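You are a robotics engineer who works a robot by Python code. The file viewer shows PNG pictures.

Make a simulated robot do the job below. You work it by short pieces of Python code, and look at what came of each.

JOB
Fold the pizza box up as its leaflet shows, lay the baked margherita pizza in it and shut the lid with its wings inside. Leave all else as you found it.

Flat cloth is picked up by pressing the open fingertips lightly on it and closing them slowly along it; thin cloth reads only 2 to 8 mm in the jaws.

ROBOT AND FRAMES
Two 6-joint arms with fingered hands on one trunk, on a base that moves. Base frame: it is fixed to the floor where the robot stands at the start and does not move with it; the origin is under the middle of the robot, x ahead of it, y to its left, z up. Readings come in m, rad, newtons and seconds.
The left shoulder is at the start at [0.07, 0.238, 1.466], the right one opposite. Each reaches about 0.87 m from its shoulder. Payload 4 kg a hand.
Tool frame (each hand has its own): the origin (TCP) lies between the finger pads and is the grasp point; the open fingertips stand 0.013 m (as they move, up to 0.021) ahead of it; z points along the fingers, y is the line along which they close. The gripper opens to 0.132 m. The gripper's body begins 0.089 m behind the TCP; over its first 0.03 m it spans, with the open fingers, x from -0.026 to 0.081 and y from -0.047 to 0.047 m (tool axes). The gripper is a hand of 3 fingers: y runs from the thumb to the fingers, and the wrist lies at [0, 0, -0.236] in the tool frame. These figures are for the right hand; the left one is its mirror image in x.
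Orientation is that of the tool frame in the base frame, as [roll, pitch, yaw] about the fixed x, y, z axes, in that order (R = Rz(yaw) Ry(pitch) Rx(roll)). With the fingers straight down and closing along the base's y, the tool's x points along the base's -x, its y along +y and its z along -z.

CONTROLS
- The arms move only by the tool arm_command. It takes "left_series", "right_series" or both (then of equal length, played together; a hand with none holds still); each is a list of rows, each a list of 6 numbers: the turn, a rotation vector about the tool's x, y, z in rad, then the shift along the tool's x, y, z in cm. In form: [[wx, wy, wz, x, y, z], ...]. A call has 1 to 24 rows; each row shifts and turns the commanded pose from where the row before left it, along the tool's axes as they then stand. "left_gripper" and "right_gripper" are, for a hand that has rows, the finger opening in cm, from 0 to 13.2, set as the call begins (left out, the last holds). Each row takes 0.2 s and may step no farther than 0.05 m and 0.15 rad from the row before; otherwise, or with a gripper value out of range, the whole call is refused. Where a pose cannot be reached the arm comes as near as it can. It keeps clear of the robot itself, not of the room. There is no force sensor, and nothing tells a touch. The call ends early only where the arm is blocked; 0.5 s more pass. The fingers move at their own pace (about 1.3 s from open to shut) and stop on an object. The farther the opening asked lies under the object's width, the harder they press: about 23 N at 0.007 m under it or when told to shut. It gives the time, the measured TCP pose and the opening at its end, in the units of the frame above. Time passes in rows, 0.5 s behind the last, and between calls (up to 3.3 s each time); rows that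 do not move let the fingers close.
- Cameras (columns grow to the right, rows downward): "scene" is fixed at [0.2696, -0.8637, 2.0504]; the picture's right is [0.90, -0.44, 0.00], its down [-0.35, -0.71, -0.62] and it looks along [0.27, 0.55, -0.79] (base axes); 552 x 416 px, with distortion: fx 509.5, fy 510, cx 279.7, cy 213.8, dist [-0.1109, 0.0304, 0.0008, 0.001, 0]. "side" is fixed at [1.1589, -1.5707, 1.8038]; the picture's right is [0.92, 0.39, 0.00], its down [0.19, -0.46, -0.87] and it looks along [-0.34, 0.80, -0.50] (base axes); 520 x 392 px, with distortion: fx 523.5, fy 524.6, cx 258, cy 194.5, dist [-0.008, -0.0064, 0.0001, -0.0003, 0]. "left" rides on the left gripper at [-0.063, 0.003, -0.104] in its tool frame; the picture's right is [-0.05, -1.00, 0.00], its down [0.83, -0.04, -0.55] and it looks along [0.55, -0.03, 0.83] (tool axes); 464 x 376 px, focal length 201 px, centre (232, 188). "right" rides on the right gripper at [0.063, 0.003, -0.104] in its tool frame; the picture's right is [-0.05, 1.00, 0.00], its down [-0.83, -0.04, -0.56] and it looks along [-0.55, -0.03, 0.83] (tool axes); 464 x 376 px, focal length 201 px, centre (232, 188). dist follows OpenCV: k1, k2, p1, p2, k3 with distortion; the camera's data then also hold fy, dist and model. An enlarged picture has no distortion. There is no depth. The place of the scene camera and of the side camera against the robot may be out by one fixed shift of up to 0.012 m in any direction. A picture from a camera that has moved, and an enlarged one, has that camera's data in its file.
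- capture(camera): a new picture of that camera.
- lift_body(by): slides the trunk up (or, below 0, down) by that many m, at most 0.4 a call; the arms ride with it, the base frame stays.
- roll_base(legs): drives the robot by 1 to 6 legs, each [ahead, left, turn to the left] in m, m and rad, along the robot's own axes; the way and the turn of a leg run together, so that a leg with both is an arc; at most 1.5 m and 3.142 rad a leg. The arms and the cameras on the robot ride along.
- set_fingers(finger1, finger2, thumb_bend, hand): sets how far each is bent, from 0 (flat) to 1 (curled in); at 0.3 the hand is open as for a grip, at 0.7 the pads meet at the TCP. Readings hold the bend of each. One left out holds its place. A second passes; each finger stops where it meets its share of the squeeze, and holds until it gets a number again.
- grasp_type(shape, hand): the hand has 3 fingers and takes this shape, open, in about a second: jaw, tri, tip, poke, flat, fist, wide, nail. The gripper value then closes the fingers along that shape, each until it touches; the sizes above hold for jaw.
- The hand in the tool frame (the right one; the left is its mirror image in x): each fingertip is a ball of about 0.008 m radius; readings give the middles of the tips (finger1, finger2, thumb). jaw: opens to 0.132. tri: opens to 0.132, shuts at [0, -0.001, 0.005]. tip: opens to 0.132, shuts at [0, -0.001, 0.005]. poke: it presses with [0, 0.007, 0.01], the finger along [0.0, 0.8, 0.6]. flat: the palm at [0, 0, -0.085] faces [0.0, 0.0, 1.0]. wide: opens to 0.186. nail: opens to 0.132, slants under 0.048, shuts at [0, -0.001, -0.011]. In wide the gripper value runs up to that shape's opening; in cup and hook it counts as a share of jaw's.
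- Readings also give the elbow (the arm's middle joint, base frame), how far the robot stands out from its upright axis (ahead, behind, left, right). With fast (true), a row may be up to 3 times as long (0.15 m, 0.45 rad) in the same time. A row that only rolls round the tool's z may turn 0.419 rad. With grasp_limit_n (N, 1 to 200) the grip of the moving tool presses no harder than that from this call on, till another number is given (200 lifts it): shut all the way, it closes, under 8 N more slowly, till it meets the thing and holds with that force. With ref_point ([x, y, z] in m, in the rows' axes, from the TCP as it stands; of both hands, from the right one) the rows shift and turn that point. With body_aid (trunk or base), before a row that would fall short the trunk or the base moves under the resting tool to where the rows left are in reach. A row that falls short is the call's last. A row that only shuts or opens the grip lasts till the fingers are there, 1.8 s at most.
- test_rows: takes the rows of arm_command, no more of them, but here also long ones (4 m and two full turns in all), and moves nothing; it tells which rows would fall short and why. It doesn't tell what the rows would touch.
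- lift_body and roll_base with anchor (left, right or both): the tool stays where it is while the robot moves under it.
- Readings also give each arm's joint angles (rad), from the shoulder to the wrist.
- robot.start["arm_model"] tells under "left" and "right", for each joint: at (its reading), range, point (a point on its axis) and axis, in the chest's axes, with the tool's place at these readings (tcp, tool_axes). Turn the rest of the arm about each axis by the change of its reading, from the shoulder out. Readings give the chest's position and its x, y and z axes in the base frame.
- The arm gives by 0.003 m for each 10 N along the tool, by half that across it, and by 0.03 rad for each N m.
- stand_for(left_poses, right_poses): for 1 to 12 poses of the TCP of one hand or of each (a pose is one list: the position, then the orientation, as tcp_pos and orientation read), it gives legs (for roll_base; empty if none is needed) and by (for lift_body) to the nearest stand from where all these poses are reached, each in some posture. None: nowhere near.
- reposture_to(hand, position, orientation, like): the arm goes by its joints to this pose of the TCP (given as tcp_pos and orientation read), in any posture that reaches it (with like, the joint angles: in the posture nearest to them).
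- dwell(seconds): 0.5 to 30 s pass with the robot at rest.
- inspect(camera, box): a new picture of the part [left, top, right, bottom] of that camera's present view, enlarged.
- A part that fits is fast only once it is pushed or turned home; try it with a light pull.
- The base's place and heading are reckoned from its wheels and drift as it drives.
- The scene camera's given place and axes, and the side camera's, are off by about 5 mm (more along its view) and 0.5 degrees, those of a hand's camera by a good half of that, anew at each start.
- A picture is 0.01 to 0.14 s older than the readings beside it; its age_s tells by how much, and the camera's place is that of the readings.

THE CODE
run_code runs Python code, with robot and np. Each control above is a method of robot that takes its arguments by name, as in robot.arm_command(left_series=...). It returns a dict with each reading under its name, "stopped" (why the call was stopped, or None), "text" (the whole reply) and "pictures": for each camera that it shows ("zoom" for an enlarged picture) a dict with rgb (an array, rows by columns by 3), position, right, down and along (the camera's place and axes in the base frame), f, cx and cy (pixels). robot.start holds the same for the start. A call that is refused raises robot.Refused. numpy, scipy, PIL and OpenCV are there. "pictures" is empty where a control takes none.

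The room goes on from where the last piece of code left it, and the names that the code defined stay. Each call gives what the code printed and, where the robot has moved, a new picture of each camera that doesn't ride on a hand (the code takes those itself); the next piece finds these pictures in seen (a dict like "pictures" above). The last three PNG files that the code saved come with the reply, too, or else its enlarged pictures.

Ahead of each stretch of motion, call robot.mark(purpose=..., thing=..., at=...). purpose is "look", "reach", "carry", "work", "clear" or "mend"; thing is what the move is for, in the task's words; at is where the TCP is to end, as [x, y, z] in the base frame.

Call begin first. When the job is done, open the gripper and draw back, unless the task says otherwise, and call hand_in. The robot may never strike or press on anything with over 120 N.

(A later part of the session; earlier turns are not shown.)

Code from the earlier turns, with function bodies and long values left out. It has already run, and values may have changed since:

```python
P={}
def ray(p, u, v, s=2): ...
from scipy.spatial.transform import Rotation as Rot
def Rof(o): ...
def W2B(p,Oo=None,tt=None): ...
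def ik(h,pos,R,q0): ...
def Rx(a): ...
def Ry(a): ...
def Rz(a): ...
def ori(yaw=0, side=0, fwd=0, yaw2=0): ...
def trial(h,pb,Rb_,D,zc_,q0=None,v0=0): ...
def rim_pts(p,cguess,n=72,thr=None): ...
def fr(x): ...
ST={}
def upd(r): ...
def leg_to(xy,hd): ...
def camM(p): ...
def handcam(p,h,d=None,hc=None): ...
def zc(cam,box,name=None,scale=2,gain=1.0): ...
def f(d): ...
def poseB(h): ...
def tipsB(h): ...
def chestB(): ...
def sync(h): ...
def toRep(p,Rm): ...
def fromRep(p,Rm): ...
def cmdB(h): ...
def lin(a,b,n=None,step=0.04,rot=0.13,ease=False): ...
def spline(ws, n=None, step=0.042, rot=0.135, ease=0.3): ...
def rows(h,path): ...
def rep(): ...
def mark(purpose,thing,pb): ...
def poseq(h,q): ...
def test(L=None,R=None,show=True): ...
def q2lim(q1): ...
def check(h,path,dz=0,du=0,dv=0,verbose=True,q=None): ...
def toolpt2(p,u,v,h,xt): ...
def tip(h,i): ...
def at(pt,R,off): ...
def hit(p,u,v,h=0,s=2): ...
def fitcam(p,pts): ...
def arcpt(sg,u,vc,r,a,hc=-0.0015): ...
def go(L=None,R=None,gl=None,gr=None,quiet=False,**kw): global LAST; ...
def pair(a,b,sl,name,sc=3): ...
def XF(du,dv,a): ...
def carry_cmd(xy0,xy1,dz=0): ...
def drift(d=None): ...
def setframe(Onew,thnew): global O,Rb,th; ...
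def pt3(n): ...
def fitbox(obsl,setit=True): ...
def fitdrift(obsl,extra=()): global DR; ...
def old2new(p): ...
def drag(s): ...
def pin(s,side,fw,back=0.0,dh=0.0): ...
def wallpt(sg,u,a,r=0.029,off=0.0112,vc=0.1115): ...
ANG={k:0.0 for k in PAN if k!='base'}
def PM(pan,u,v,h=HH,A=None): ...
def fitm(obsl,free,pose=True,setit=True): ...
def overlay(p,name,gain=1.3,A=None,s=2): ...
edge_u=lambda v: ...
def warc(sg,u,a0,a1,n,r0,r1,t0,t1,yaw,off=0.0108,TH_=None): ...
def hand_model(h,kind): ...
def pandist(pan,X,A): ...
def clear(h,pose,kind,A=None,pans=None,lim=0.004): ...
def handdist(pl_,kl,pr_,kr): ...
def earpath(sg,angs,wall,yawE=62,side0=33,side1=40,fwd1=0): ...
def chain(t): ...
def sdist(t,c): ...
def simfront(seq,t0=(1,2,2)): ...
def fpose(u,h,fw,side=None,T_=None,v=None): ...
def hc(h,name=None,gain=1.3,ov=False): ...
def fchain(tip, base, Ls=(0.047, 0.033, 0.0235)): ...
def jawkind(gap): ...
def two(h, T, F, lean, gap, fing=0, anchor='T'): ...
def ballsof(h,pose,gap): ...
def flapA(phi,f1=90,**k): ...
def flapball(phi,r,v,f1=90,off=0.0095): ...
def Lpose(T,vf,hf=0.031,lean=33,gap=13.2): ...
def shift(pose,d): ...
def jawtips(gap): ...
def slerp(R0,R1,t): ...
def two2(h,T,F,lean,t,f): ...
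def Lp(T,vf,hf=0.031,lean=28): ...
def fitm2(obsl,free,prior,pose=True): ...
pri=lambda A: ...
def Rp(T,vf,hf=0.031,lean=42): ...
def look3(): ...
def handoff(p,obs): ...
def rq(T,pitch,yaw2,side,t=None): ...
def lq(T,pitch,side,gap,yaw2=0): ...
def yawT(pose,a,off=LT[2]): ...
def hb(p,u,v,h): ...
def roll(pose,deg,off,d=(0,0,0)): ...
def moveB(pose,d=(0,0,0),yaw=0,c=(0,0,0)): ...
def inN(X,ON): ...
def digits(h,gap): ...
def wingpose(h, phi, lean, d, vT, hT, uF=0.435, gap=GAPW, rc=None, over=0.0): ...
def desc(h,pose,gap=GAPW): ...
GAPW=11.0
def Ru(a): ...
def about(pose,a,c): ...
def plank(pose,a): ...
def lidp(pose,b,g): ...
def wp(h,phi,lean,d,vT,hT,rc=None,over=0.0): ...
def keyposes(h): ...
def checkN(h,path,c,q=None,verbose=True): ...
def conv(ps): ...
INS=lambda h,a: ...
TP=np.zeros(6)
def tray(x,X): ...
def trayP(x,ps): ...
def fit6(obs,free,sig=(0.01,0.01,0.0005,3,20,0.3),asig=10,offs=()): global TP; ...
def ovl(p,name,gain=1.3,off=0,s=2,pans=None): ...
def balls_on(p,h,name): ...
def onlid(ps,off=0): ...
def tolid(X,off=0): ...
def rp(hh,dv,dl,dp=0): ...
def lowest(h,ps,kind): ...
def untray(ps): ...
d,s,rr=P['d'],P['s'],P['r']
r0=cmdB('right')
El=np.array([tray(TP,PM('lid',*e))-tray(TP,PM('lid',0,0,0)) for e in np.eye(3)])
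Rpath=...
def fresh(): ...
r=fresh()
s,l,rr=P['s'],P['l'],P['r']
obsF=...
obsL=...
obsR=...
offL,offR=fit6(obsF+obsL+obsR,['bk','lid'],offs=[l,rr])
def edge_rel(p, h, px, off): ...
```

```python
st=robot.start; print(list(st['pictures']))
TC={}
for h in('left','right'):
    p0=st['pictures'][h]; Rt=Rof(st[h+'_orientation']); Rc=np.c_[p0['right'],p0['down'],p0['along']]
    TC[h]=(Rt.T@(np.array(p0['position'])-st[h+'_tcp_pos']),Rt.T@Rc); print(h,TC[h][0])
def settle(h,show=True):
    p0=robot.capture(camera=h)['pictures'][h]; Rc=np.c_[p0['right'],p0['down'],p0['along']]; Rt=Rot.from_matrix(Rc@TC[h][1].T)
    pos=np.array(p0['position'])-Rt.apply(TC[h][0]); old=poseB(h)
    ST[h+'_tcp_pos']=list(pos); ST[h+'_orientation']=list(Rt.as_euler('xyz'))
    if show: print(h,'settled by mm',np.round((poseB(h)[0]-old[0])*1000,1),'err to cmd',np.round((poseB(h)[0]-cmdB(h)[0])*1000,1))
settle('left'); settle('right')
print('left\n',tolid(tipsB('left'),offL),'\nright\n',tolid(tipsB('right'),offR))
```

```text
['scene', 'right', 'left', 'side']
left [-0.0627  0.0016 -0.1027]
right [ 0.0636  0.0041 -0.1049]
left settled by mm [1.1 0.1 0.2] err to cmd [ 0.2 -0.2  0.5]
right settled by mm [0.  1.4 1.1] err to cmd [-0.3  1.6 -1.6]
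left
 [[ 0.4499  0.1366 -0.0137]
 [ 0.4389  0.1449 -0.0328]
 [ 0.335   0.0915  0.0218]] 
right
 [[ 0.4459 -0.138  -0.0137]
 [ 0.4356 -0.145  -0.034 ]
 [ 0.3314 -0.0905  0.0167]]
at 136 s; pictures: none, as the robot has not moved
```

```python
for h in TC: TC[h]=(np.array([0.0631*(-1 if h=='left' else 1),0.003,-0.1038]),TC[h][1])
DW=0.0084; DEL={}
for h in('left','right'):
    f=digits(h,GAPW)[1]; c=cmdB(h); m=onlid(wp(h,0,62,DW,0.092,0.019)); DEL[h]=(c[0]+c[1]@f)-(m[0]+m[1]@f); print(h,np.round(DEL[h]*1000,1))
um=(DEL['left'][0]+DEL['right'][0])/2
TPf=TP.copy(); TPf[4:]=0; TPf[2]=0; TPf[0]+=0.003
GAM=15.3
def wpose(h,phi,lean,vT,hT,over,d=DW,rc=None,b=0,g=None,dl=None):
    ps=shift(trayP(TPf,lidp(wp(h,phi,lean,d,vT,hT,rc=rc,over=over),b,GAM if g is None else g)),DEL[h]); return ps
keysB=[(0,53,0.088,0.0085,0.001),(8,48.5,0.088,0.0075,0.002),(17,43.5,0.088,0.007,0.003),(27,38,0.087,0.007,0.003),(36,33,0.086,0.0075,0.0035),(45,29,0.085,0.008,0.004)]
PB={}
for h in('left','right'):
    f=digits(h,GAPW)[1]; c=cmdB(h); k0=wpose(h,*keysB[0]); f0=c[0]+c[1]@f; f1_=k0[0]+k0[1]@f; rv=Rot.from_matrix(k0[1]@c[1].T).as_rotvec()
    PB[h]=[at(f0+(f1_-f0)*s,Rot.from_rotvec(rv*s).as_matrix()@c[1],f) for s in(0.3,0.68)]+[wpose(h,*k) for k in keysB]
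    print(h,np.degrees(np.linalg.norm(rv))); [print('  ',desc(h,ps,GAPW)[:110]) for ps in [c]+PB[h]]; check(h,PB[h])
t=test(PB['left'],PB['right'])
```

```text
left [4.5 2.4 1. ]
right [1.3 2.  4.8]
left 13.042251469430285
   f1 [0.44  0.148 0.033] f2 [0.431 0.155 0.012] th [0.324 0.098 0.051] y [ 0.876  0.427 -0.226] z [ 0.298 -0.845
   f1 [0.441 0.148 0.033] f2 [0.432 0.156 0.012] th [0.325 0.096 0.043] y [ 0.88   0.446 -0.163] z [ 0.329 -0.82 
   f1 [0.441 0.148 0.032] f2 [0.434 0.158 0.012] th [0.326 0.095 0.033] y [ 0.882  0.465 -0.082] z [ 0.368 -0.786
   f1 [0.442 0.148 0.032] f2 [0.436 0.159 0.012] th [0.327 0.094 0.024] y [ 0.879  0.477 -0.014] z [ 0.402 -0.756
   f1 [0.441 0.148 0.037] f2 [0.435 0.16  0.017] th [0.326 0.094 0.023] y [0.876 0.482 0.037] z [ 0.413 -0.707 -0
   f1 [0.439 0.147 0.042] f2 [0.433 0.161 0.024] th [0.325 0.094 0.022] y [0.872 0.48  0.089] z [ 0.422 -0.648 -0
   f1 [0.438 0.146 0.048] f2 [0.432 0.162 0.031] th [0.325 0.093 0.022] y [0.862 0.486 0.14 ] z [ 0.437 -0.576 -0
   f1 [0.436 0.144 0.053] f2 [0.43  0.161 0.037] th [0.324 0.092 0.022] y [0.857 0.482 0.182] z [ 0.442 -0.507 -0
   f1 [0.435 0.141 0.057] f2 [0.429 0.159 0.043] th [0.324 0.091 0.023] y [0.855 0.469 0.219] z [ 0.445 -0.449 -0
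left 8 err 0.0000 margin 0.33 chest 0.118 elbow 0.80 q [ 0.43 -0.07  0.    1.32  0.43 -1.27  0.39]
right 11.634403356690237
   f1 [ 0.446 -0.129  0.036] f2 [ 0.437 -0.137  0.015] th [ 0.327 -0.085  0.051] y [ 0.903 -0.381 -0.198] z [ 0.2
   f1 [ 0.446 -0.129  0.036] f2 [ 0.439 -0.138  0.015] th [ 0.327 -0.084  0.044] y [ 0.907 -0.396 -0.143] z [ 0.2
   f1 [ 0.447 -0.13   0.036] f2 [ 0.441 -0.14   0.015] th [ 0.328 -0.083  0.035] y [ 0.909 -0.411 -0.073] z [ 0.3
   f1 [ 0.447 -0.13   0.036] f2 [ 0.442 -0.141  0.016] th [ 0.33  -0.083  0.028] y [ 0.907 -0.421 -0.014] z [ 0.3
   f1 [ 0.446 -0.13   0.041] f2 [ 0.441 -0.143  0.021] th [ 0.329 -0.083  0.027] y [ 0.904 -0.425  0.037] z [ 0.3
   f1 [ 0.445 -0.129  0.046] f2 [ 0.44  -0.143  0.027] th [ 0.328 -0.083  0.026] y [ 0.901 -0.424  0.089] z [ 0.3
   f1 [ 0.443 -0.128  0.052] f2 [ 0.438 -0.144  0.035] th [ 0.327 -0.082  0.026] y [ 0.891 -0.431  0.14 ] z [ 0.4
   f1 [ 0.442 -0.126  0.056] f2 [ 0.436 -0.143  0.041] th [ 0.327 -0.081  0.026] y [ 0.886 -0.427  0.182] z [ 0.4
   f1 [ 0.44  -0.123  0.061] f2 [ 0.435 -0.141  0.047] th [ 0.326 -0.08   0.026] y [ 0.883 -0.414  0.219] z [ 0.4
right 8 err 0.0000 margin 0.41 chest 0.203 elbow 0.78 q [ 0.42  0.01  0.    1.34  0.52 -1.3   0.36]
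every row is in reach
at 136 s; pictures: scene, side
```

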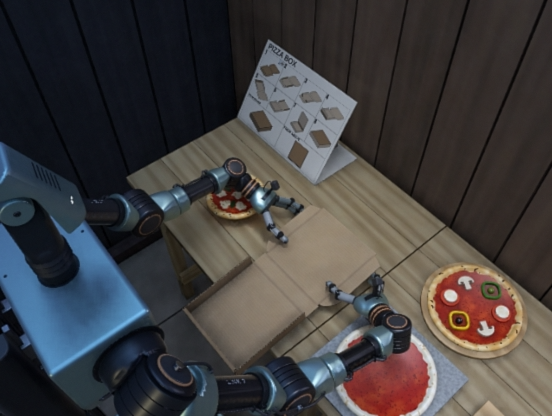

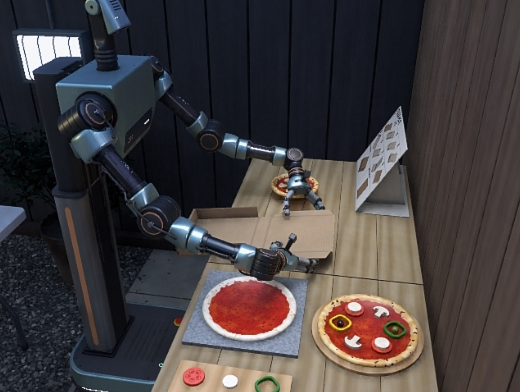

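```python
mark('work','lid wings',PB['left'][-1][0])
r=go(L=PB['left'],R=PB['right'])
def look4():
    P['d']=zc('side',[170,150,340,290],None,2,1.5); P['s']=zc('scene',[180,180,400,370],'a.png',2,1.2)
    P['l']=hc('left','b.png',1.3); P['r']=hc('right','c.png',1.3)
look4()
```

```text
left tcp [0.3732 0.1262 0.0469] err mm [-2.7  3.6  6.6] rot [-0.028  0.028  0.027] gap 0.1115 q [0.433, -0.054, 0.0, 1.335, 0.454, -1.299, 0.436]
   tips [[0.4357, 0.1486, 0.0639], [0.4262, 0.1637, 0.047], [0.3202, 0.0918, 0.0321]] tool [[-0.0127, 0.0672, 0.0038], [0.0115, 0.0636, 0.0058], [-0.0003, -0.0648, 0.0042]]
right tcp [ 0.3789 -0.113   0.0456] err mm [-1.1 -4.5  1.6] rot [ 0.018  0.022 -0.028] gap 0.1114 q [0.428, 0.021, 0.0, 1.342, 0.529, -1.311, 0.407]
   tips [[0.4426, -0.1315, 0.0631], [0.4342, -0.1472, 0.0463], [0.3234, -0.0824, 0.0303]] tool [[0.0124, 0.0674, 0.0038], [-0.0117, 0.0637, 0.0058], [0.0001, -0.0651, 0.0037]]
chest [-0.2706  0.0057  0.4735] t 138.5
at 138 s; pictures: scene, side, a.png, b.png, c.png
```

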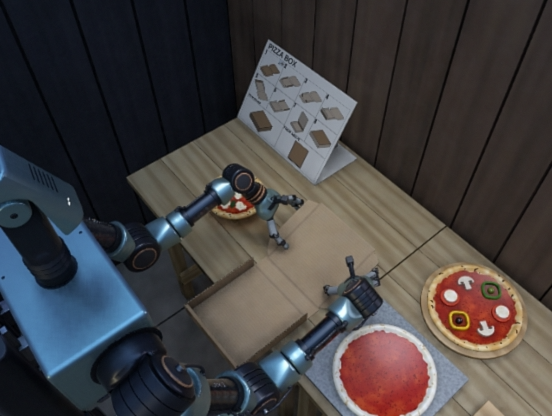

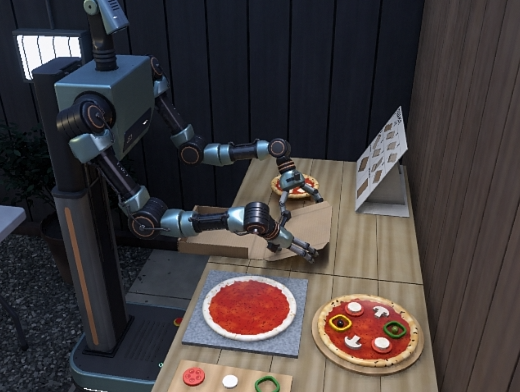

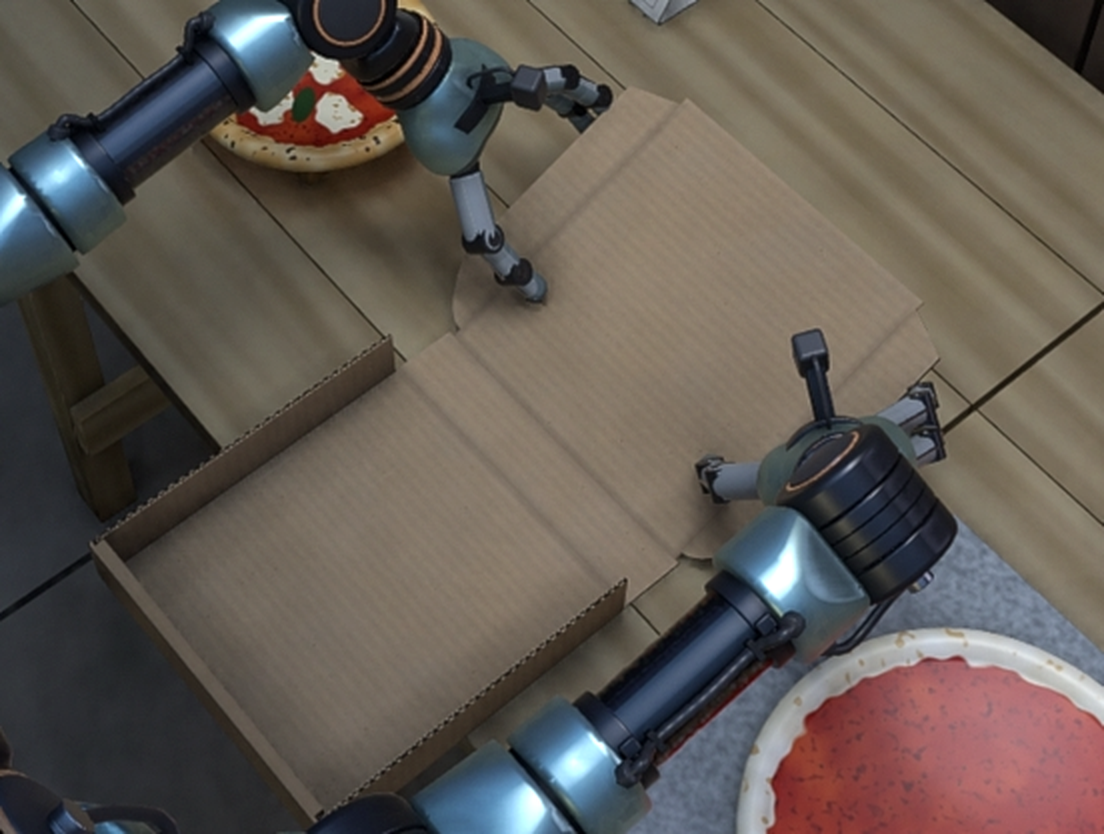

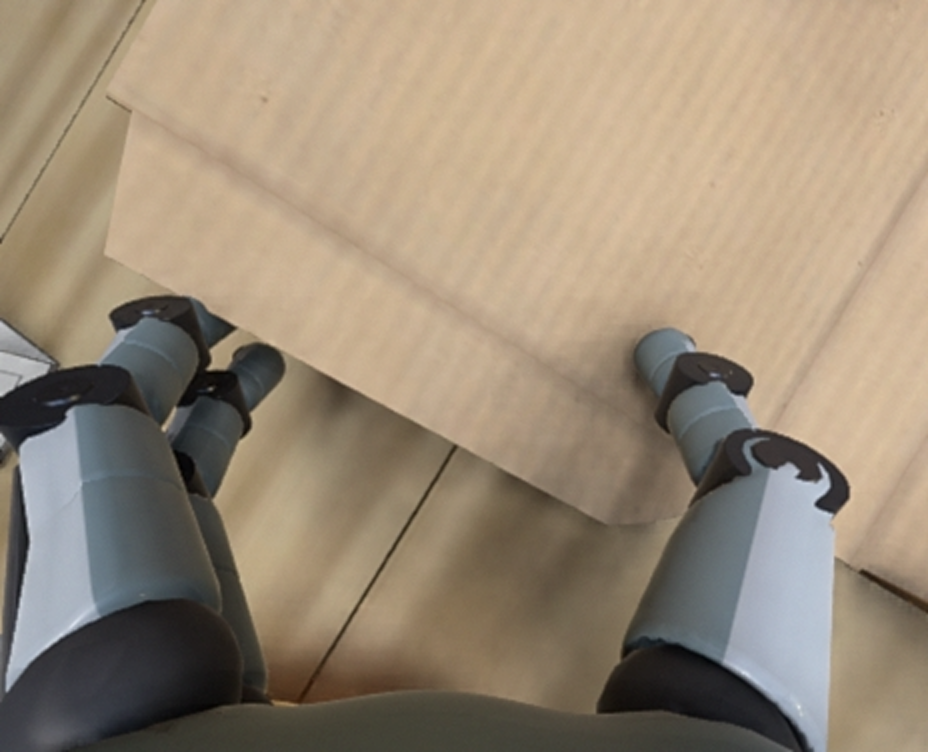

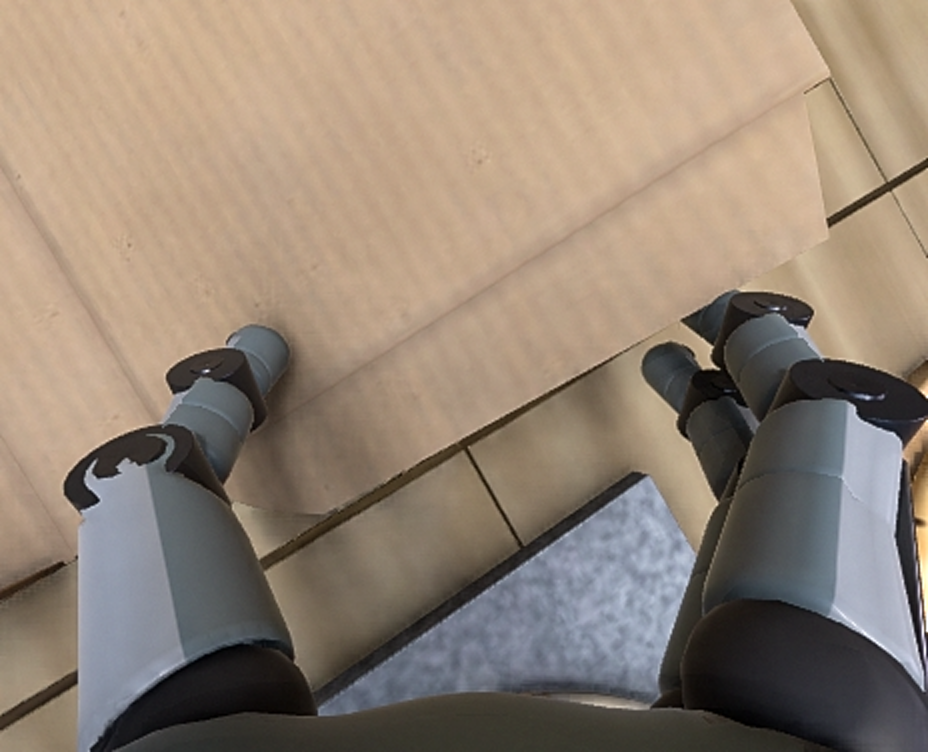

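```python
s,l,rr=P['s'],P['l'],P['r']
obsF=[(s,('gL',0.4767,0.1417),628,87),(s,('gR',0.4767,-0.1417),940,359),(s,('lid',0.4965,0.1075),687,99),(s,('lid',0.4965,-0.1075),921,303),(s,('wL',0.2267,0.1542),390,336),(s,('wR',0.2267,-0.1542),625,579),(s,('bk',0.274,-0.1115),680,562),(s,('bk',0.274,0.1115),450,333),(s,('f1',-0.0467,0.1123),90,543)]
obsL=[(l,('gL',0.4767,0.1417),104,254),(l,('lid',0.4965,0.1075),106,95),(l,('gL',0.318,0.1417),608,524),(l,('lid',0.49,0.1075),132,110)]
obsR=[(rr,('gR',0.4767,-0.1417),829,240),(rr,('lid',0.4965,-0.1075),831,76),(rr,('gR',0.318,-0.1417),335,514),(rr,('lid',0.49,-0.1075),804,94)]
TP[4]=0; ANG.update(bk=1,lid=15,gL=25,gR=25)
offL,offR=fit6(obsF+obsL+obsR,['bk','lid','gL','gR'],sig=(0.01,0.01,0.0005,3,0.5,0.3),offs=[l,rr]); settle('left'); settle('right')
print('left\n',tolid(tipsB('left'),offL),'\nright\n',tolid(tipsB('right'),offR))
ovl(l,'b.png',1.3,offL); ovl(rr,'c.png',1.3,offR); P['d']=zc('side',[240,190,340,275],'a.png',2,1.5); ovl(P['d'],'a.png',1.5)
```

```text
tray [-1.1 -4.1  0.2] [ 2.08 -0.65 -0.16] {'bk': 2.2, 'lid': 20.5, 'gL': 9.7, 'gR': 5.8} offs [array([-0.3,  0.5,  5.5]), array([2.7, 0.3, 5.3])]
res [ 0.6  0.8 -0.  -1.9 -1.7  0.7  1.  -1.8 -0.1  0.9  1.7 -1.3 -0.7  0.7 -1.3  0.2  0.3  1.7 -0.  -0.7 -0.2 -0.8 -0.6  0.8  0.7  0.9 -0.8 -0.1  1.3  1.6 -2.4
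 -2.7  1.2  0.6]
left settled by mm [-0.6 -1.6 -0.4] err to cmd [-3.3  2.   6.2]
right settled by mm [ 2.1 -1.5  1.5] err to cmd [ 1.1 -6.   3.1]
left
 [[ 0.4519  0.1381 -0.0094]
 [ 0.4373  0.1536 -0.0216]
 [ 0.331   0.0859  0.0056]] 
right
 [[ 0.4488 -0.1414 -0.0076]
 [ 0.4342 -0.1567 -0.0198]
 [ 0.3278 -0.0882  0.0069]]
at 138 s; pictures: b.png, c.png, a.png
```

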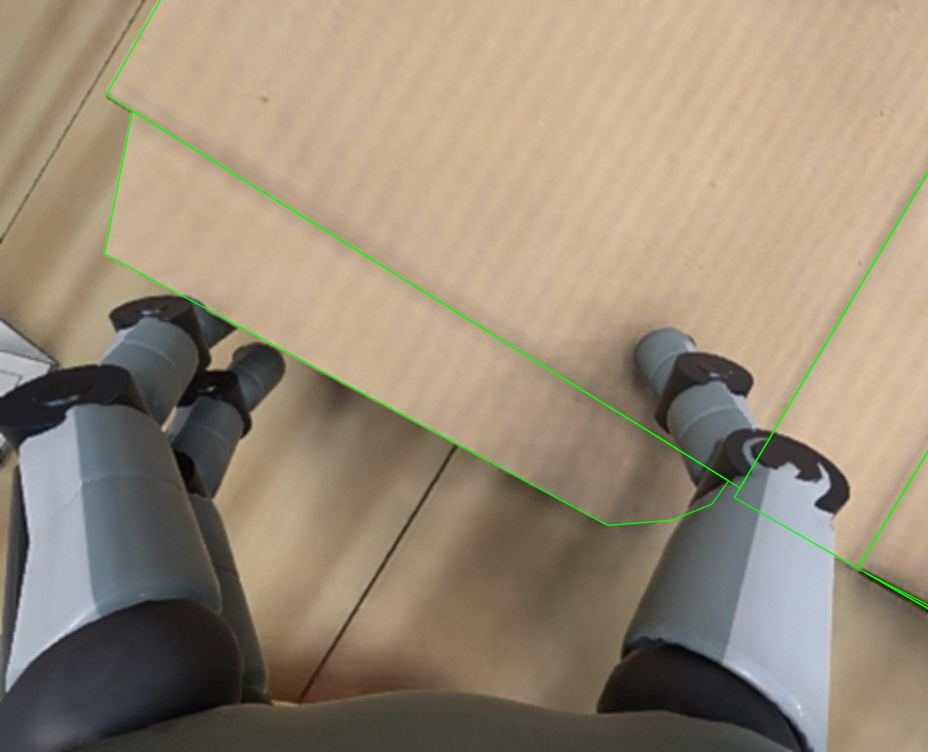

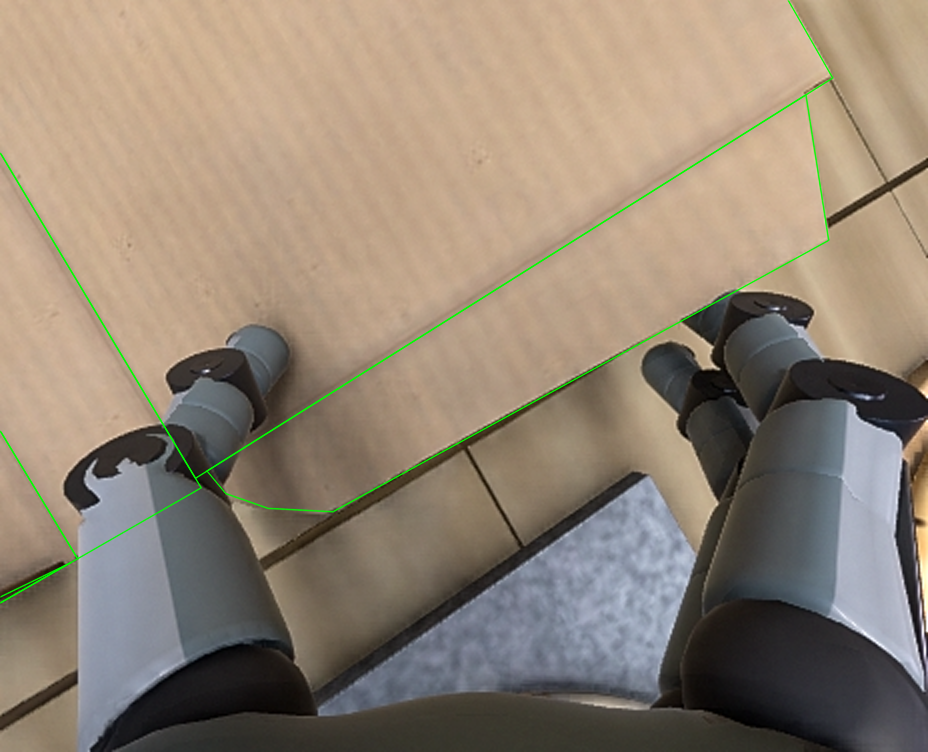

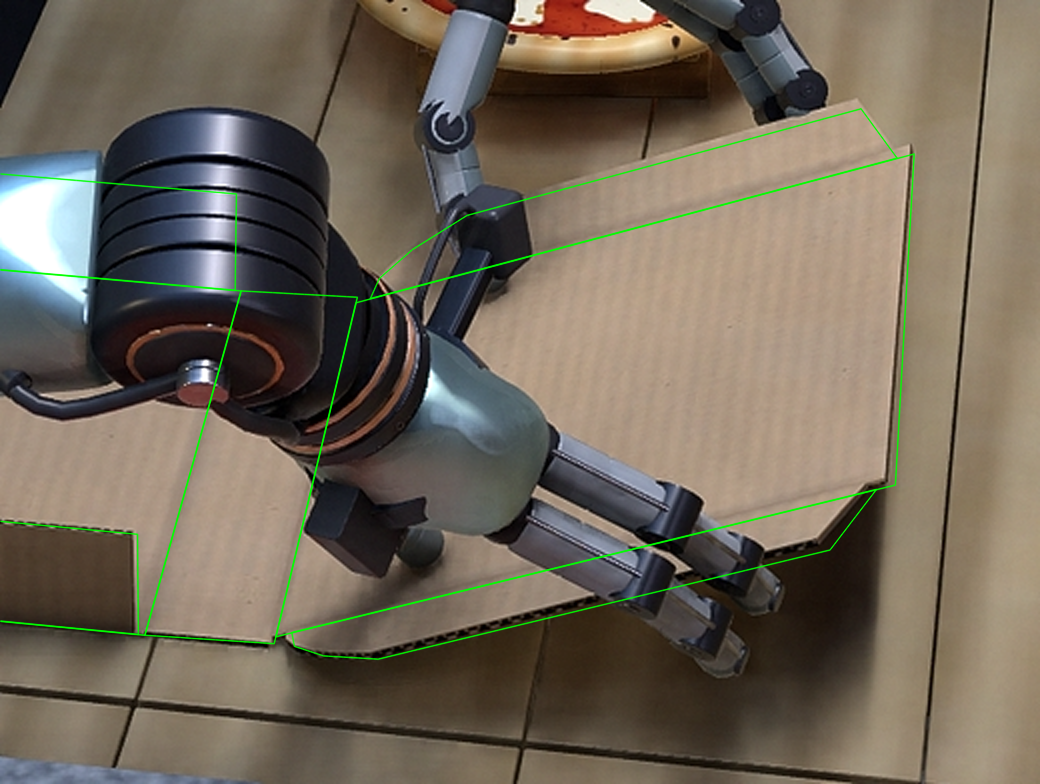

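```python
d=P['d']
obsD=[(d,('lid',0.4965,0.1075),910,147),(d,('gL',0.4767,0.1417),857,101),(d,('lid',0.4965,-0.1075),888,483),(d,('gR',0.4767,-0.1417),817,542),(d,('wR',0.2267,-0.1542),133,533),(d,('bk',0.274,-0.1115),274,640)]
offL,offR=fit6(obsF+obsD+obsL+obsR,['bk','lid','gL','gR'],sig=(0.01,0.01,0.0005,3,0.5,0.3),offs=[l,rr])
print('left\n',tolid(tipsB('left'),offL),'\nright\n',tolid(tipsB('right'),offR))
keysC=[((48,28,0.086,0.0070,0.0065),16.3),((52,27,0.086,0.0060,0.0085),17.3),((57,26,0.086,0.0055,0.0100),18.0),((62,25,0.086,0.0055,0.0105),18.3)]
PC={h:[wpose(h,*k,g=g) for k,g in keysC] for h in('left','right')}
for h in PC:
    [print('  ',desc(h,ps,GAPW)[:110]) for ps in [cmdB(h)]+PC[h]]; check(h,PC[h])
t=test(PC['left'],PC['right'])
```

```text
tray [-1.9 -4.1  0.7] [ 1.9  -0.59 -0.03] {'bk': 2.3, 'lid': 21.0, 'gL': 10.5, 'gR': 7.7} offs [array([0.3, 1.7, 2.8]), array([4.3, 1.5, 2.8])]
res [ 0.5 -0.2 -0.8 -1.5 -1.7 -0.   0.8 -1.1 -0.5  1.   0.7  0.1 -1.6  2.  -1.4  0.3 -0.9  1.5  0.2  0.6 -0.1  0.8  0.9 -3.5  5.   0.1  0.3  0.4 -3.9  2.7 -0.6
 -0.7  0.2 -1.3 -1.4  1.7  1.5  0.7  0.6 -0.1  1.2  2.1 -3.8 -4.2  0.9  1.2]
left
 [[ 0.4522  0.1381 -0.0097]
 [ 0.4374  0.1535 -0.0218]
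 [ 0.3317  0.0853  0.0067]] 
right
 [[ 0.4493 -0.1415 -0.0075]
 [ 0.4345 -0.1568 -0.0195]
 [ 0.3281 -0.0886  0.0083]]
   f1 [0.435 0.141 0.057] f2 [0.429 0.159 0.043] th [0.324 0.091 0.023] y [0.855 0.469 0.219] z [ 0.445 -0.449 -0
   f1 [0.434 0.137 0.061] f2 [0.429 0.156 0.047] th [0.322 0.091 0.022] y [0.862 0.436 0.258] z [ 0.453 -0.435 -0
   f1 [0.433 0.133 0.066] f2 [0.428 0.153 0.052] th [0.321 0.091 0.022] y [0.862 0.409 0.299] z [ 0.468 -0.42  -0
   f1 [0.431 0.13  0.069] f2 [0.427 0.149 0.057] th [0.32  0.091 0.021] y [0.863 0.381 0.332] z [ 0.479 -0.406 -0
   f1 [0.43  0.127 0.072] f2 [0.427 0.147 0.06 ] th [0.319 0.091 0.021] y [0.864 0.36  0.353] z [ 0.483 -0.391 -0
left 4 err 0.0000 margin 0.28 chest 0.060 elbow 1.32 q [ 0.4  -0.12  0.    1.39  0.31 -1.27  0.26]
   f1 [ 0.44  -0.123  0.061] f2 [ 0.435 -0.141  0.047] th [ 0.326 -0.08   0.026] y [ 0.883 -0.414  0.219] z [ 0.4
   f1 [ 0.439 -0.119  0.065] f2 [ 0.435 -0.138  0.051] th [ 0.324 -0.081  0.026] y [ 0.888 -0.38   0.258] z [ 0.4
   f1 [ 0.437 -0.116  0.069] f2 [ 0.434 -0.135  0.056] th [ 0.323 -0.081  0.025] y [ 0.887 -0.353  0.299] z [ 0.4
   f1 [ 0.436 -0.112  0.073] f2 [ 0.433 -0.132  0.06 ] th [ 0.322 -0.081  0.025] y [ 0.885 -0.326  0.332] z [ 0.4
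   f1 [ 0.435 -0.109  0.076] f2 [ 0.433 -0.13   0.063] th [ 0.321 -0.081  0.025] y [ 0.885 -0.304  0.353] z [ 0.4
right 4 err 0.0000 margin 0.37 chest 0.147 elbow 1.34 q [ 0.4  -0.04  0.    1.41  0.4  -1.3   0.25]
every row is in reach
at 138 s; pictures: scene, side
```

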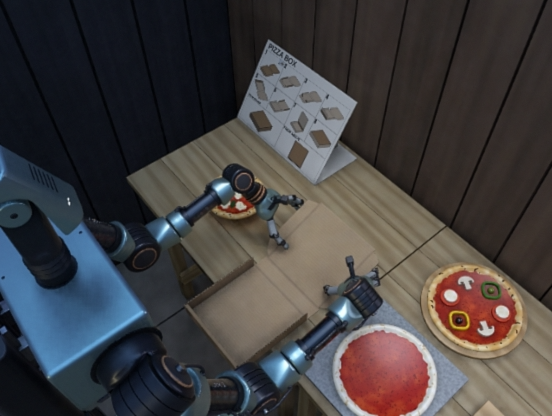

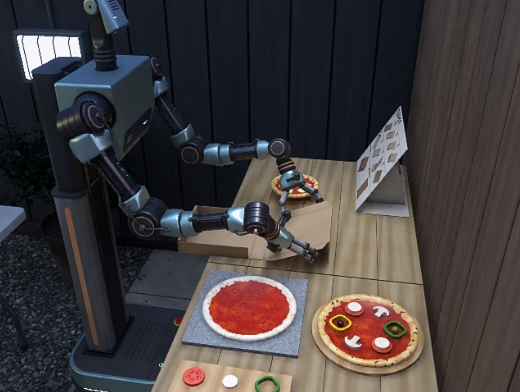

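```python
mark('work','lid wings',PC['left'][-1][0])
r=go(L=PC['left'],R=PC['right'])
look4()
```

```text
left tcp [0.3733 0.1175 0.0524] err mm [1.5 1.3 4.7] rot [-0.018  0.022  0.019] gap 0.109 q [0.396, -0.113, 0.0, 1.419, 0.319, -1.3, 0.3]
   tips [[0.4353, 0.1311, 0.0781], [0.4252, 0.1481, 0.0616], [0.3195, 0.0912, 0.0278]] tool [[-0.0127, 0.0672, 0.0038], [0.0118, 0.0596, 0.0053], [0.0001, -0.0646, 0.0043]]
right tcp [ 0.3769 -0.1069  0.0534] err mm [ 1.5 -4.6  2. ] rot [ 0.01   0.006 -0.021] gap 0.1105 q [0.386, -0.033, 0.0, 1.442, 0.401, -1.306, 0.274]
   tips [[0.4356, -0.1155, 0.0775], [0.4343, -0.1352, 0.0648], [0.3221, -0.0848, 0.0281]] tool [[0.0117, 0.0628, 0.0047], [-0.0117, 0.0637, 0.0058], [-0.0004, -0.0642, 0.0038]]
chest [-0.2667  0.005   0.475 ] t 139.8
at 140 s; pictures: scene, side, a.png, b.png, c.png
```

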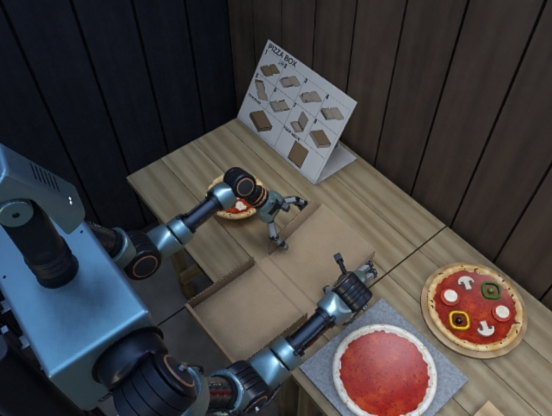

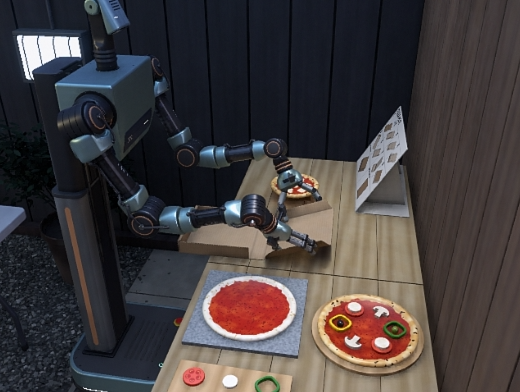

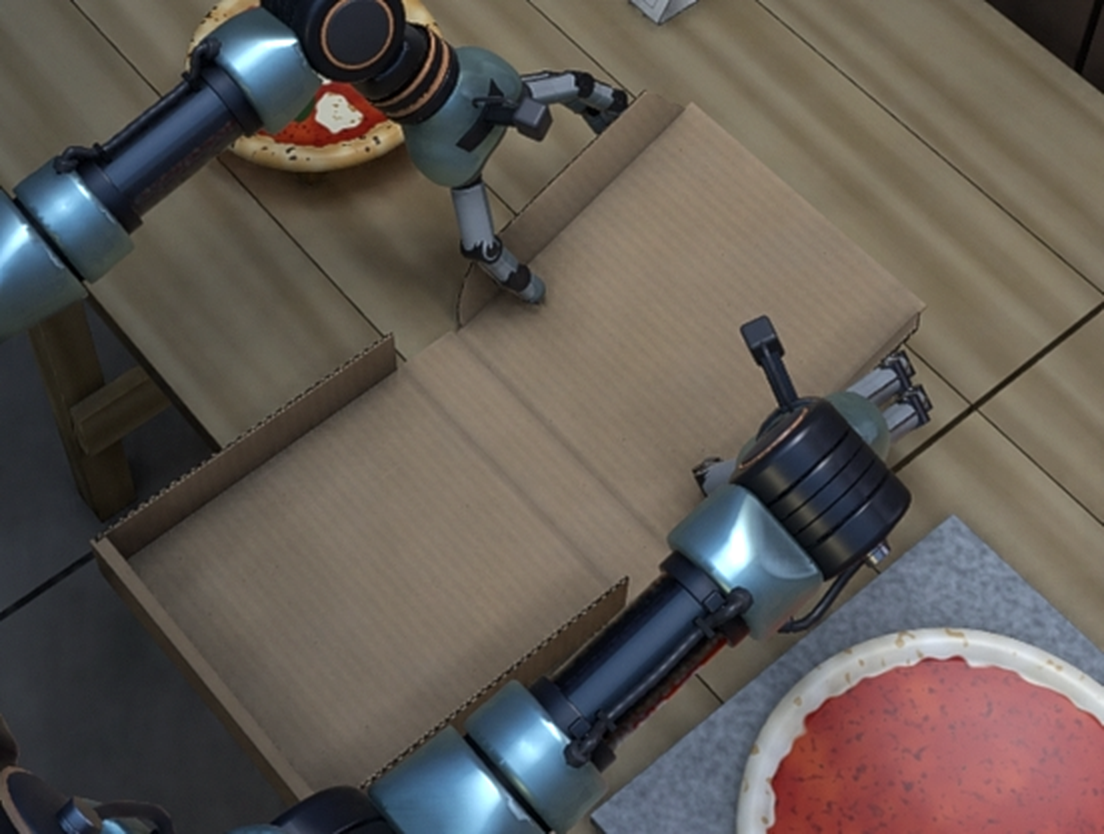

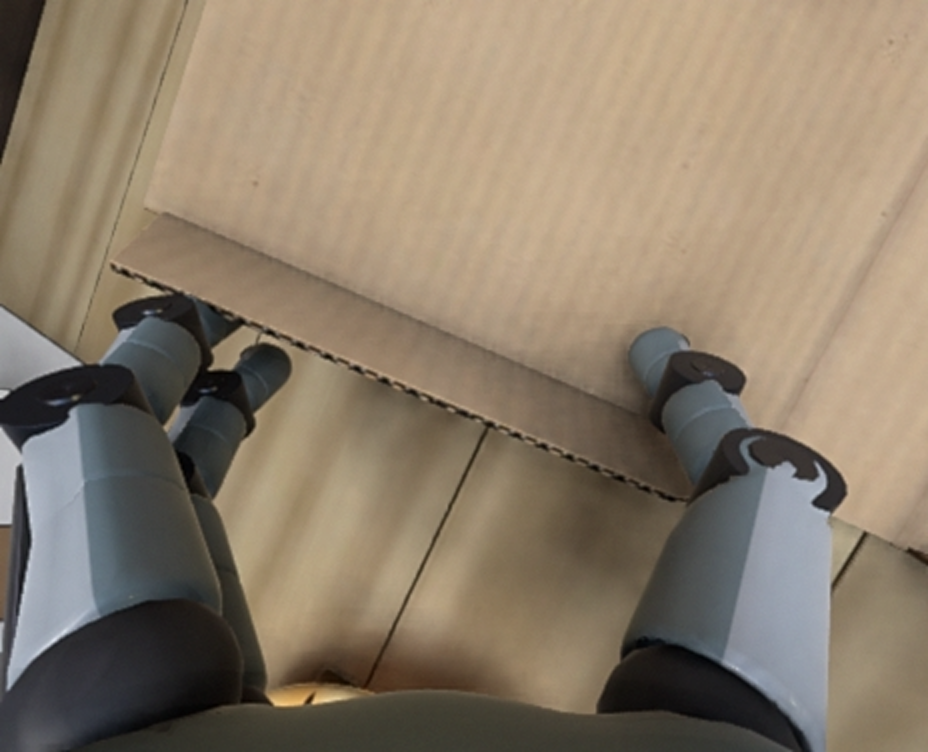

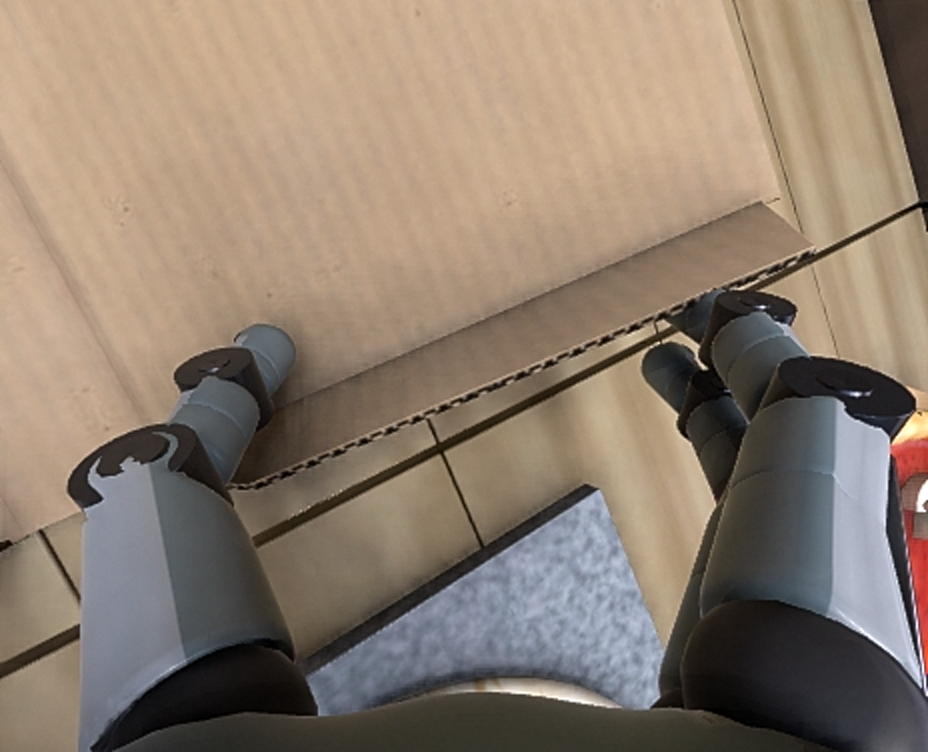

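```python
s,l,rr=P['s'],P['l'],P['r']
obsF=[(s,('gL',0.4767,0.1417),644,91),(s,('gR',0.4767,-0.1417),916,329),(s,('lid',0.4965,0.1075),691,103),(s,('lid',0.4965,-0.1075),925,307),(s,('wL',0.2267,0.1542),393,335),(s,('wR',0.2267,-0.1542),626,578),(s,('bk',0.274,0.1115),451,333),(s,('f1',-0.0467,0.1123),92,541)]
obsL=[(l,('gL',0.4767,0.1417),110,265),(l,('lid',0.4965,0.1075),145,208),(l,('gL',0.318,0.1417),677,498),(l,('lid',0.49,0.1075),163,214)]
obsR=[(rr,('gR',0.4767,-0.1417),816,250),(rr,('lid',0.4965,-0.1075),779,198),(rr,('gR',0.318,-0.1417),245,487),(rr,('lid',0.49,-0.1075),760,203)]
TP[4]=0; ANG.update(gL=65,gR=65)
offL,offR=fit6(obsF+obsL+obsR,['bk','lid','gL','gR'],sig=(0.01,0.01,0.0005,3,0.5,0.3),offs=[l,rr]); settle('left'); settle('right')
print('left\n',tolid(tipsB('left'),offL),'\nright\n',tolid(tipsB('right'),offR))
ovl(l,'b.png',1.3,offL); ovl(rr,'c.png',1.3,offR); P['d']=zc('side',[240,190,340,275],'a.png',2,1.5); ovl(P['d'],'a.png',1.5)
```

```text
tray [ 0.2 -3.5  0.1] [ 1.69 -0.42 -0.07] {'bk': -0.7, 'lid': 22.6, 'gL': 63.5, 'gR': 62.6} offs [array([0.9, 2.7, 1.3]), array([-0.2,  4.1,  2.7])]
res [-0.   0.7 -1.1 -0.8 -0.8 -0.1  0.1 -1.3 -0.6  0.2  1.6 -0.4  0.7  0.4 -0.1  0.9 -0.7 -1.6 -0.1 -1.5 -1.1  2.   2.3  1.3 -0.5  0.8  1.  -2.  -0.1 -0.4 -0.2
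  1.6]
left settled by mm [-0.8  0.   0.3] err to cmd [0.7 1.3 5.1]
right settled by mm [1.4 0.6 1.5] err to cmd [ 2.8 -3.9  3.6]
left
 [[0.4553 0.1219 0.0135]
 [0.4404 0.1392 0.0016]
 [0.3279 0.0859 0.0097]] 
right
 [[ 0.4514 -0.1251  0.0138]
 [ 0.4451 -0.1447  0.0025]
 [ 0.3285 -0.0913  0.0093]]
at 140 s; pictures: b.png, c.png, a.png
```

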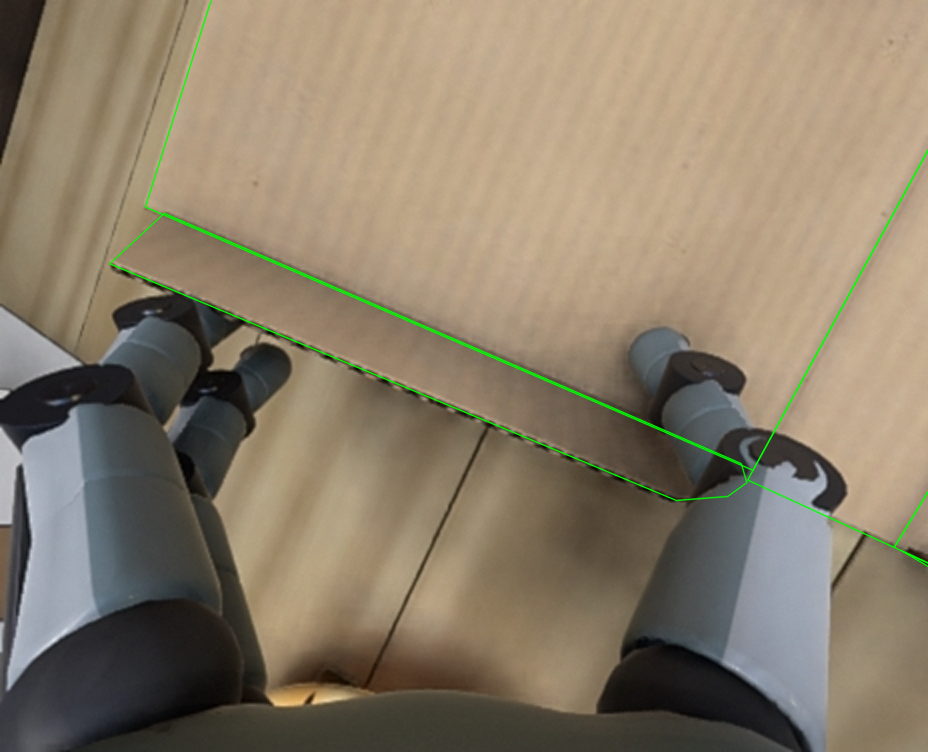

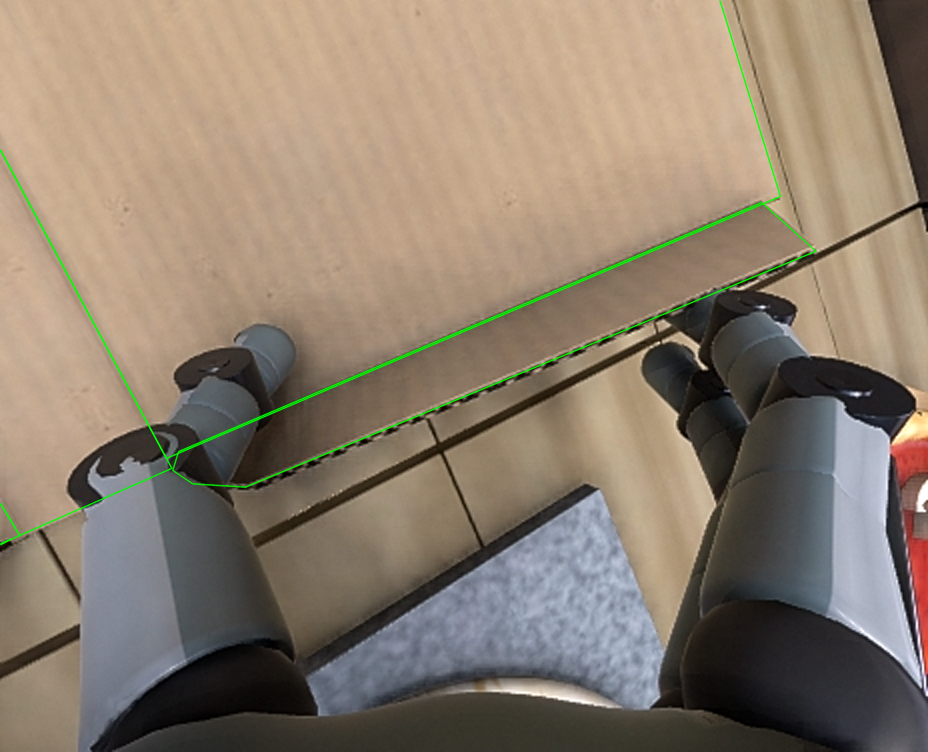

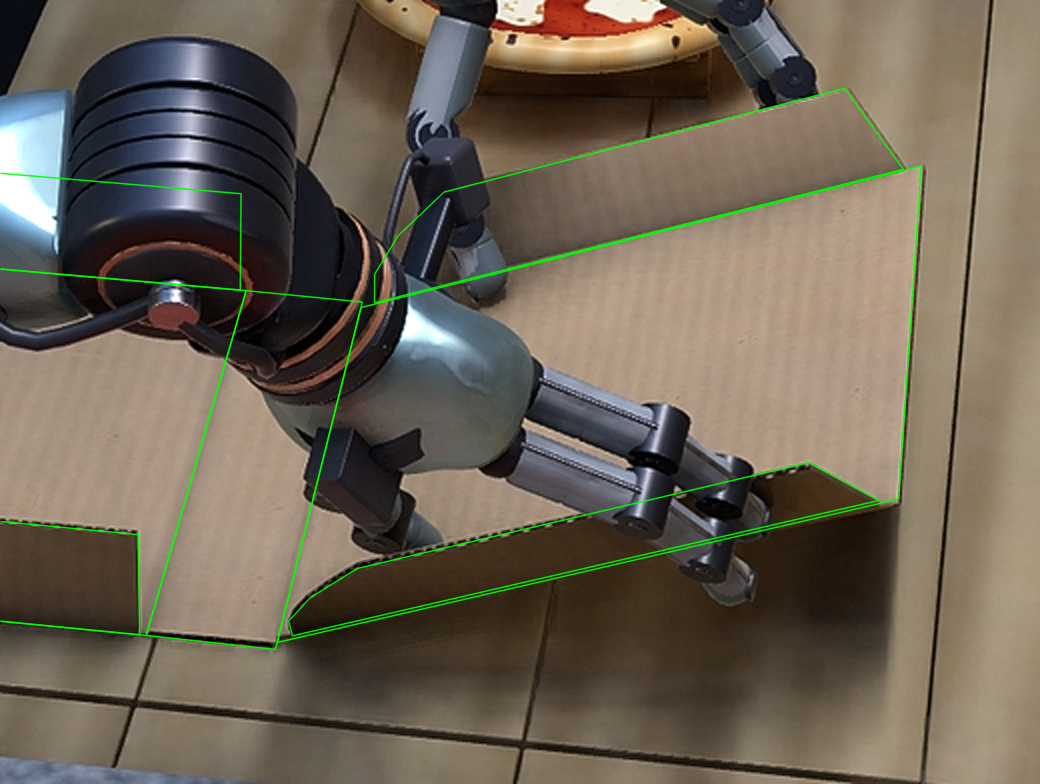

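```python
def lidaxes():
    o=tray(TP,PM('lid',0,0,0)); return np.array([tray(TP,PM('lid',*e))-o for e in np.eye(3)])
El=lidaxes(); PD={}
for h,sg in(('left',1),('right',-1)):
    f=digits(h,GAPW)[1]; c=cmdB(h); f0=c[0]+c[1]@f
    PD[h]=[at(f0+np.array([0,-sg*dv,dh])@El,Rot.from_rotvec(El[1]*np.radians(pt)).as_matrix()@Rot.from_rotvec(El[0]*np.radians(-sg*ln)).as_matrix()@c[1],f) for dv,dh,pt,ln in[(0.004,0.001,1.4,0.3),(0.009,0.002,2.6,0.8),(0.014,0.003,2.8,1.2),(0.018,0.003,2.8,1.5)]]
    [print('  ',desc(h,ps,GAPW)[:130]) for ps in [c]+PD[h]]; check(h,PD[h])
t=test(PD['left'],PD['right'])
if 'every row is in reach' in t:
    mark('work','lid wings',PD['left'][-1][0]); r=go(L=PD['left'],R=PD['right']); look4()
```

```text
f1 [0.43  0.127 0.072] f2 [0.427 0.147 0.06 ] th [0.319 0.091 0.021] y [0.864 0.36  0.353] z [ 0.483 -0.391 -0.783] wrist [0.258 0
   f1 [0.43  0.123 0.073] f2 [0.427 0.143 0.06 ] th [0.318 0.087 0.025] y [0.873 0.36  0.33 ] z [ 0.463 -0.396 -0.793] wrist [0.262 0
   f1 [0.43  0.118 0.074] f2 [0.426 0.138 0.061] th [0.316 0.082 0.029] y [0.88  0.36  0.309] z [ 0.446 -0.405 -0.799] wrist [0.265 0
   f1 [0.43  0.113 0.075] f2 [0.426 0.133 0.062] th [0.316 0.077 0.03 ] y [0.882 0.36  0.303] z [ 0.442 -0.411 -0.797] wrist [0.266 0
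   f1 [0.43  0.109 0.075] f2 [0.426 0.129 0.062] th [0.316 0.073 0.031] y [0.883 0.36  0.302] z [ 0.442 -0.416 -0.795] wrist [0.266 0
left 4 err 0.0000 margin 0.25 chest 0.037 elbow 1.38 q [ 0.42 -0.15  0.    1.38  0.3  -1.32  0.29]
   f1 [ 0.435 -0.109  0.076] f2 [ 0.433 -0.13   0.063] th [ 0.321 -0.081  0.025] y [ 0.885 -0.304  0.353] z [ 0.458  0.421 -0.783] wr
   f1 [ 0.434 -0.105  0.076] f2 [ 0.432 -0.125  0.064] th [ 0.319 -0.077  0.029] y [ 0.894 -0.304  0.33 ] z [ 0.437  0.425 -0.793] wr
   f1 [ 0.434 -0.1    0.077] f2 [ 0.431 -0.12   0.065] th [ 0.318 -0.072  0.033] y [ 0.901 -0.304  0.309] z [ 0.419  0.432 -0.798] wr
   f1 [ 0.433 -0.095  0.078] f2 [ 0.431 -0.115  0.066] th [ 0.317 -0.067  0.034] y [ 0.903 -0.304  0.303] z [ 0.415  0.438 -0.797] wr
   f1 [ 0.433 -0.091  0.078] f2 [ 0.43  -0.111  0.066] th [ 0.317 -0.063  0.034] y [ 0.904 -0.304  0.302] z [ 0.414  0.443 -0.795] wr
right 4 err 0.0000 margin 0.33 chest 0.119 elbow 1.41 q [ 0.42 -0.07  0.    1.41  0.39 -1.35  0.28]
every row is in reach
left tcp [0.3712 0.105  0.0536] err mm [1.2 6.8 0. ] rot [-0.004  0.002  0.036] gap 0.1114 q [0.405, -0.145, 0.0, 1.41, 0.293, -1.318, 0.328]
   tips [[0.4385, 0.123, 0.0799], [0.4231, 0.1361, 0.061], [0.3203, 0.079, 0.0313]] tool [[-0.012, 0.0735, 0.0025], [0.0118, 0.0596, 0.0053], [0.0001, -0.0611, 0.0051]]
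right tcp [ 0.3735 -0.0912  0.0576] err mm [ 0.9 -6.8  0.3] rot [-0.005 -0.002 -0.037] gap 0.1096 q [0.396, -0.07, 0.0, 1.447, 0.367, -1.349, 0.311]
   tips [[0.4343, -0.1001, 0.0796], [0.4312, -0.12, 0.0664], [0.3179, -0.0684, 0.0348]] tool [[0.0124, 0.0639, 0.005], [-0.0117, 0.0637, 0.0058], [-0.0004, -0.0642, 0.0038]]
chest [-0.267   0.005   0.4749] t 141.4
at 142 s; pictures: scene, side, a.png, b.png, c.png
```

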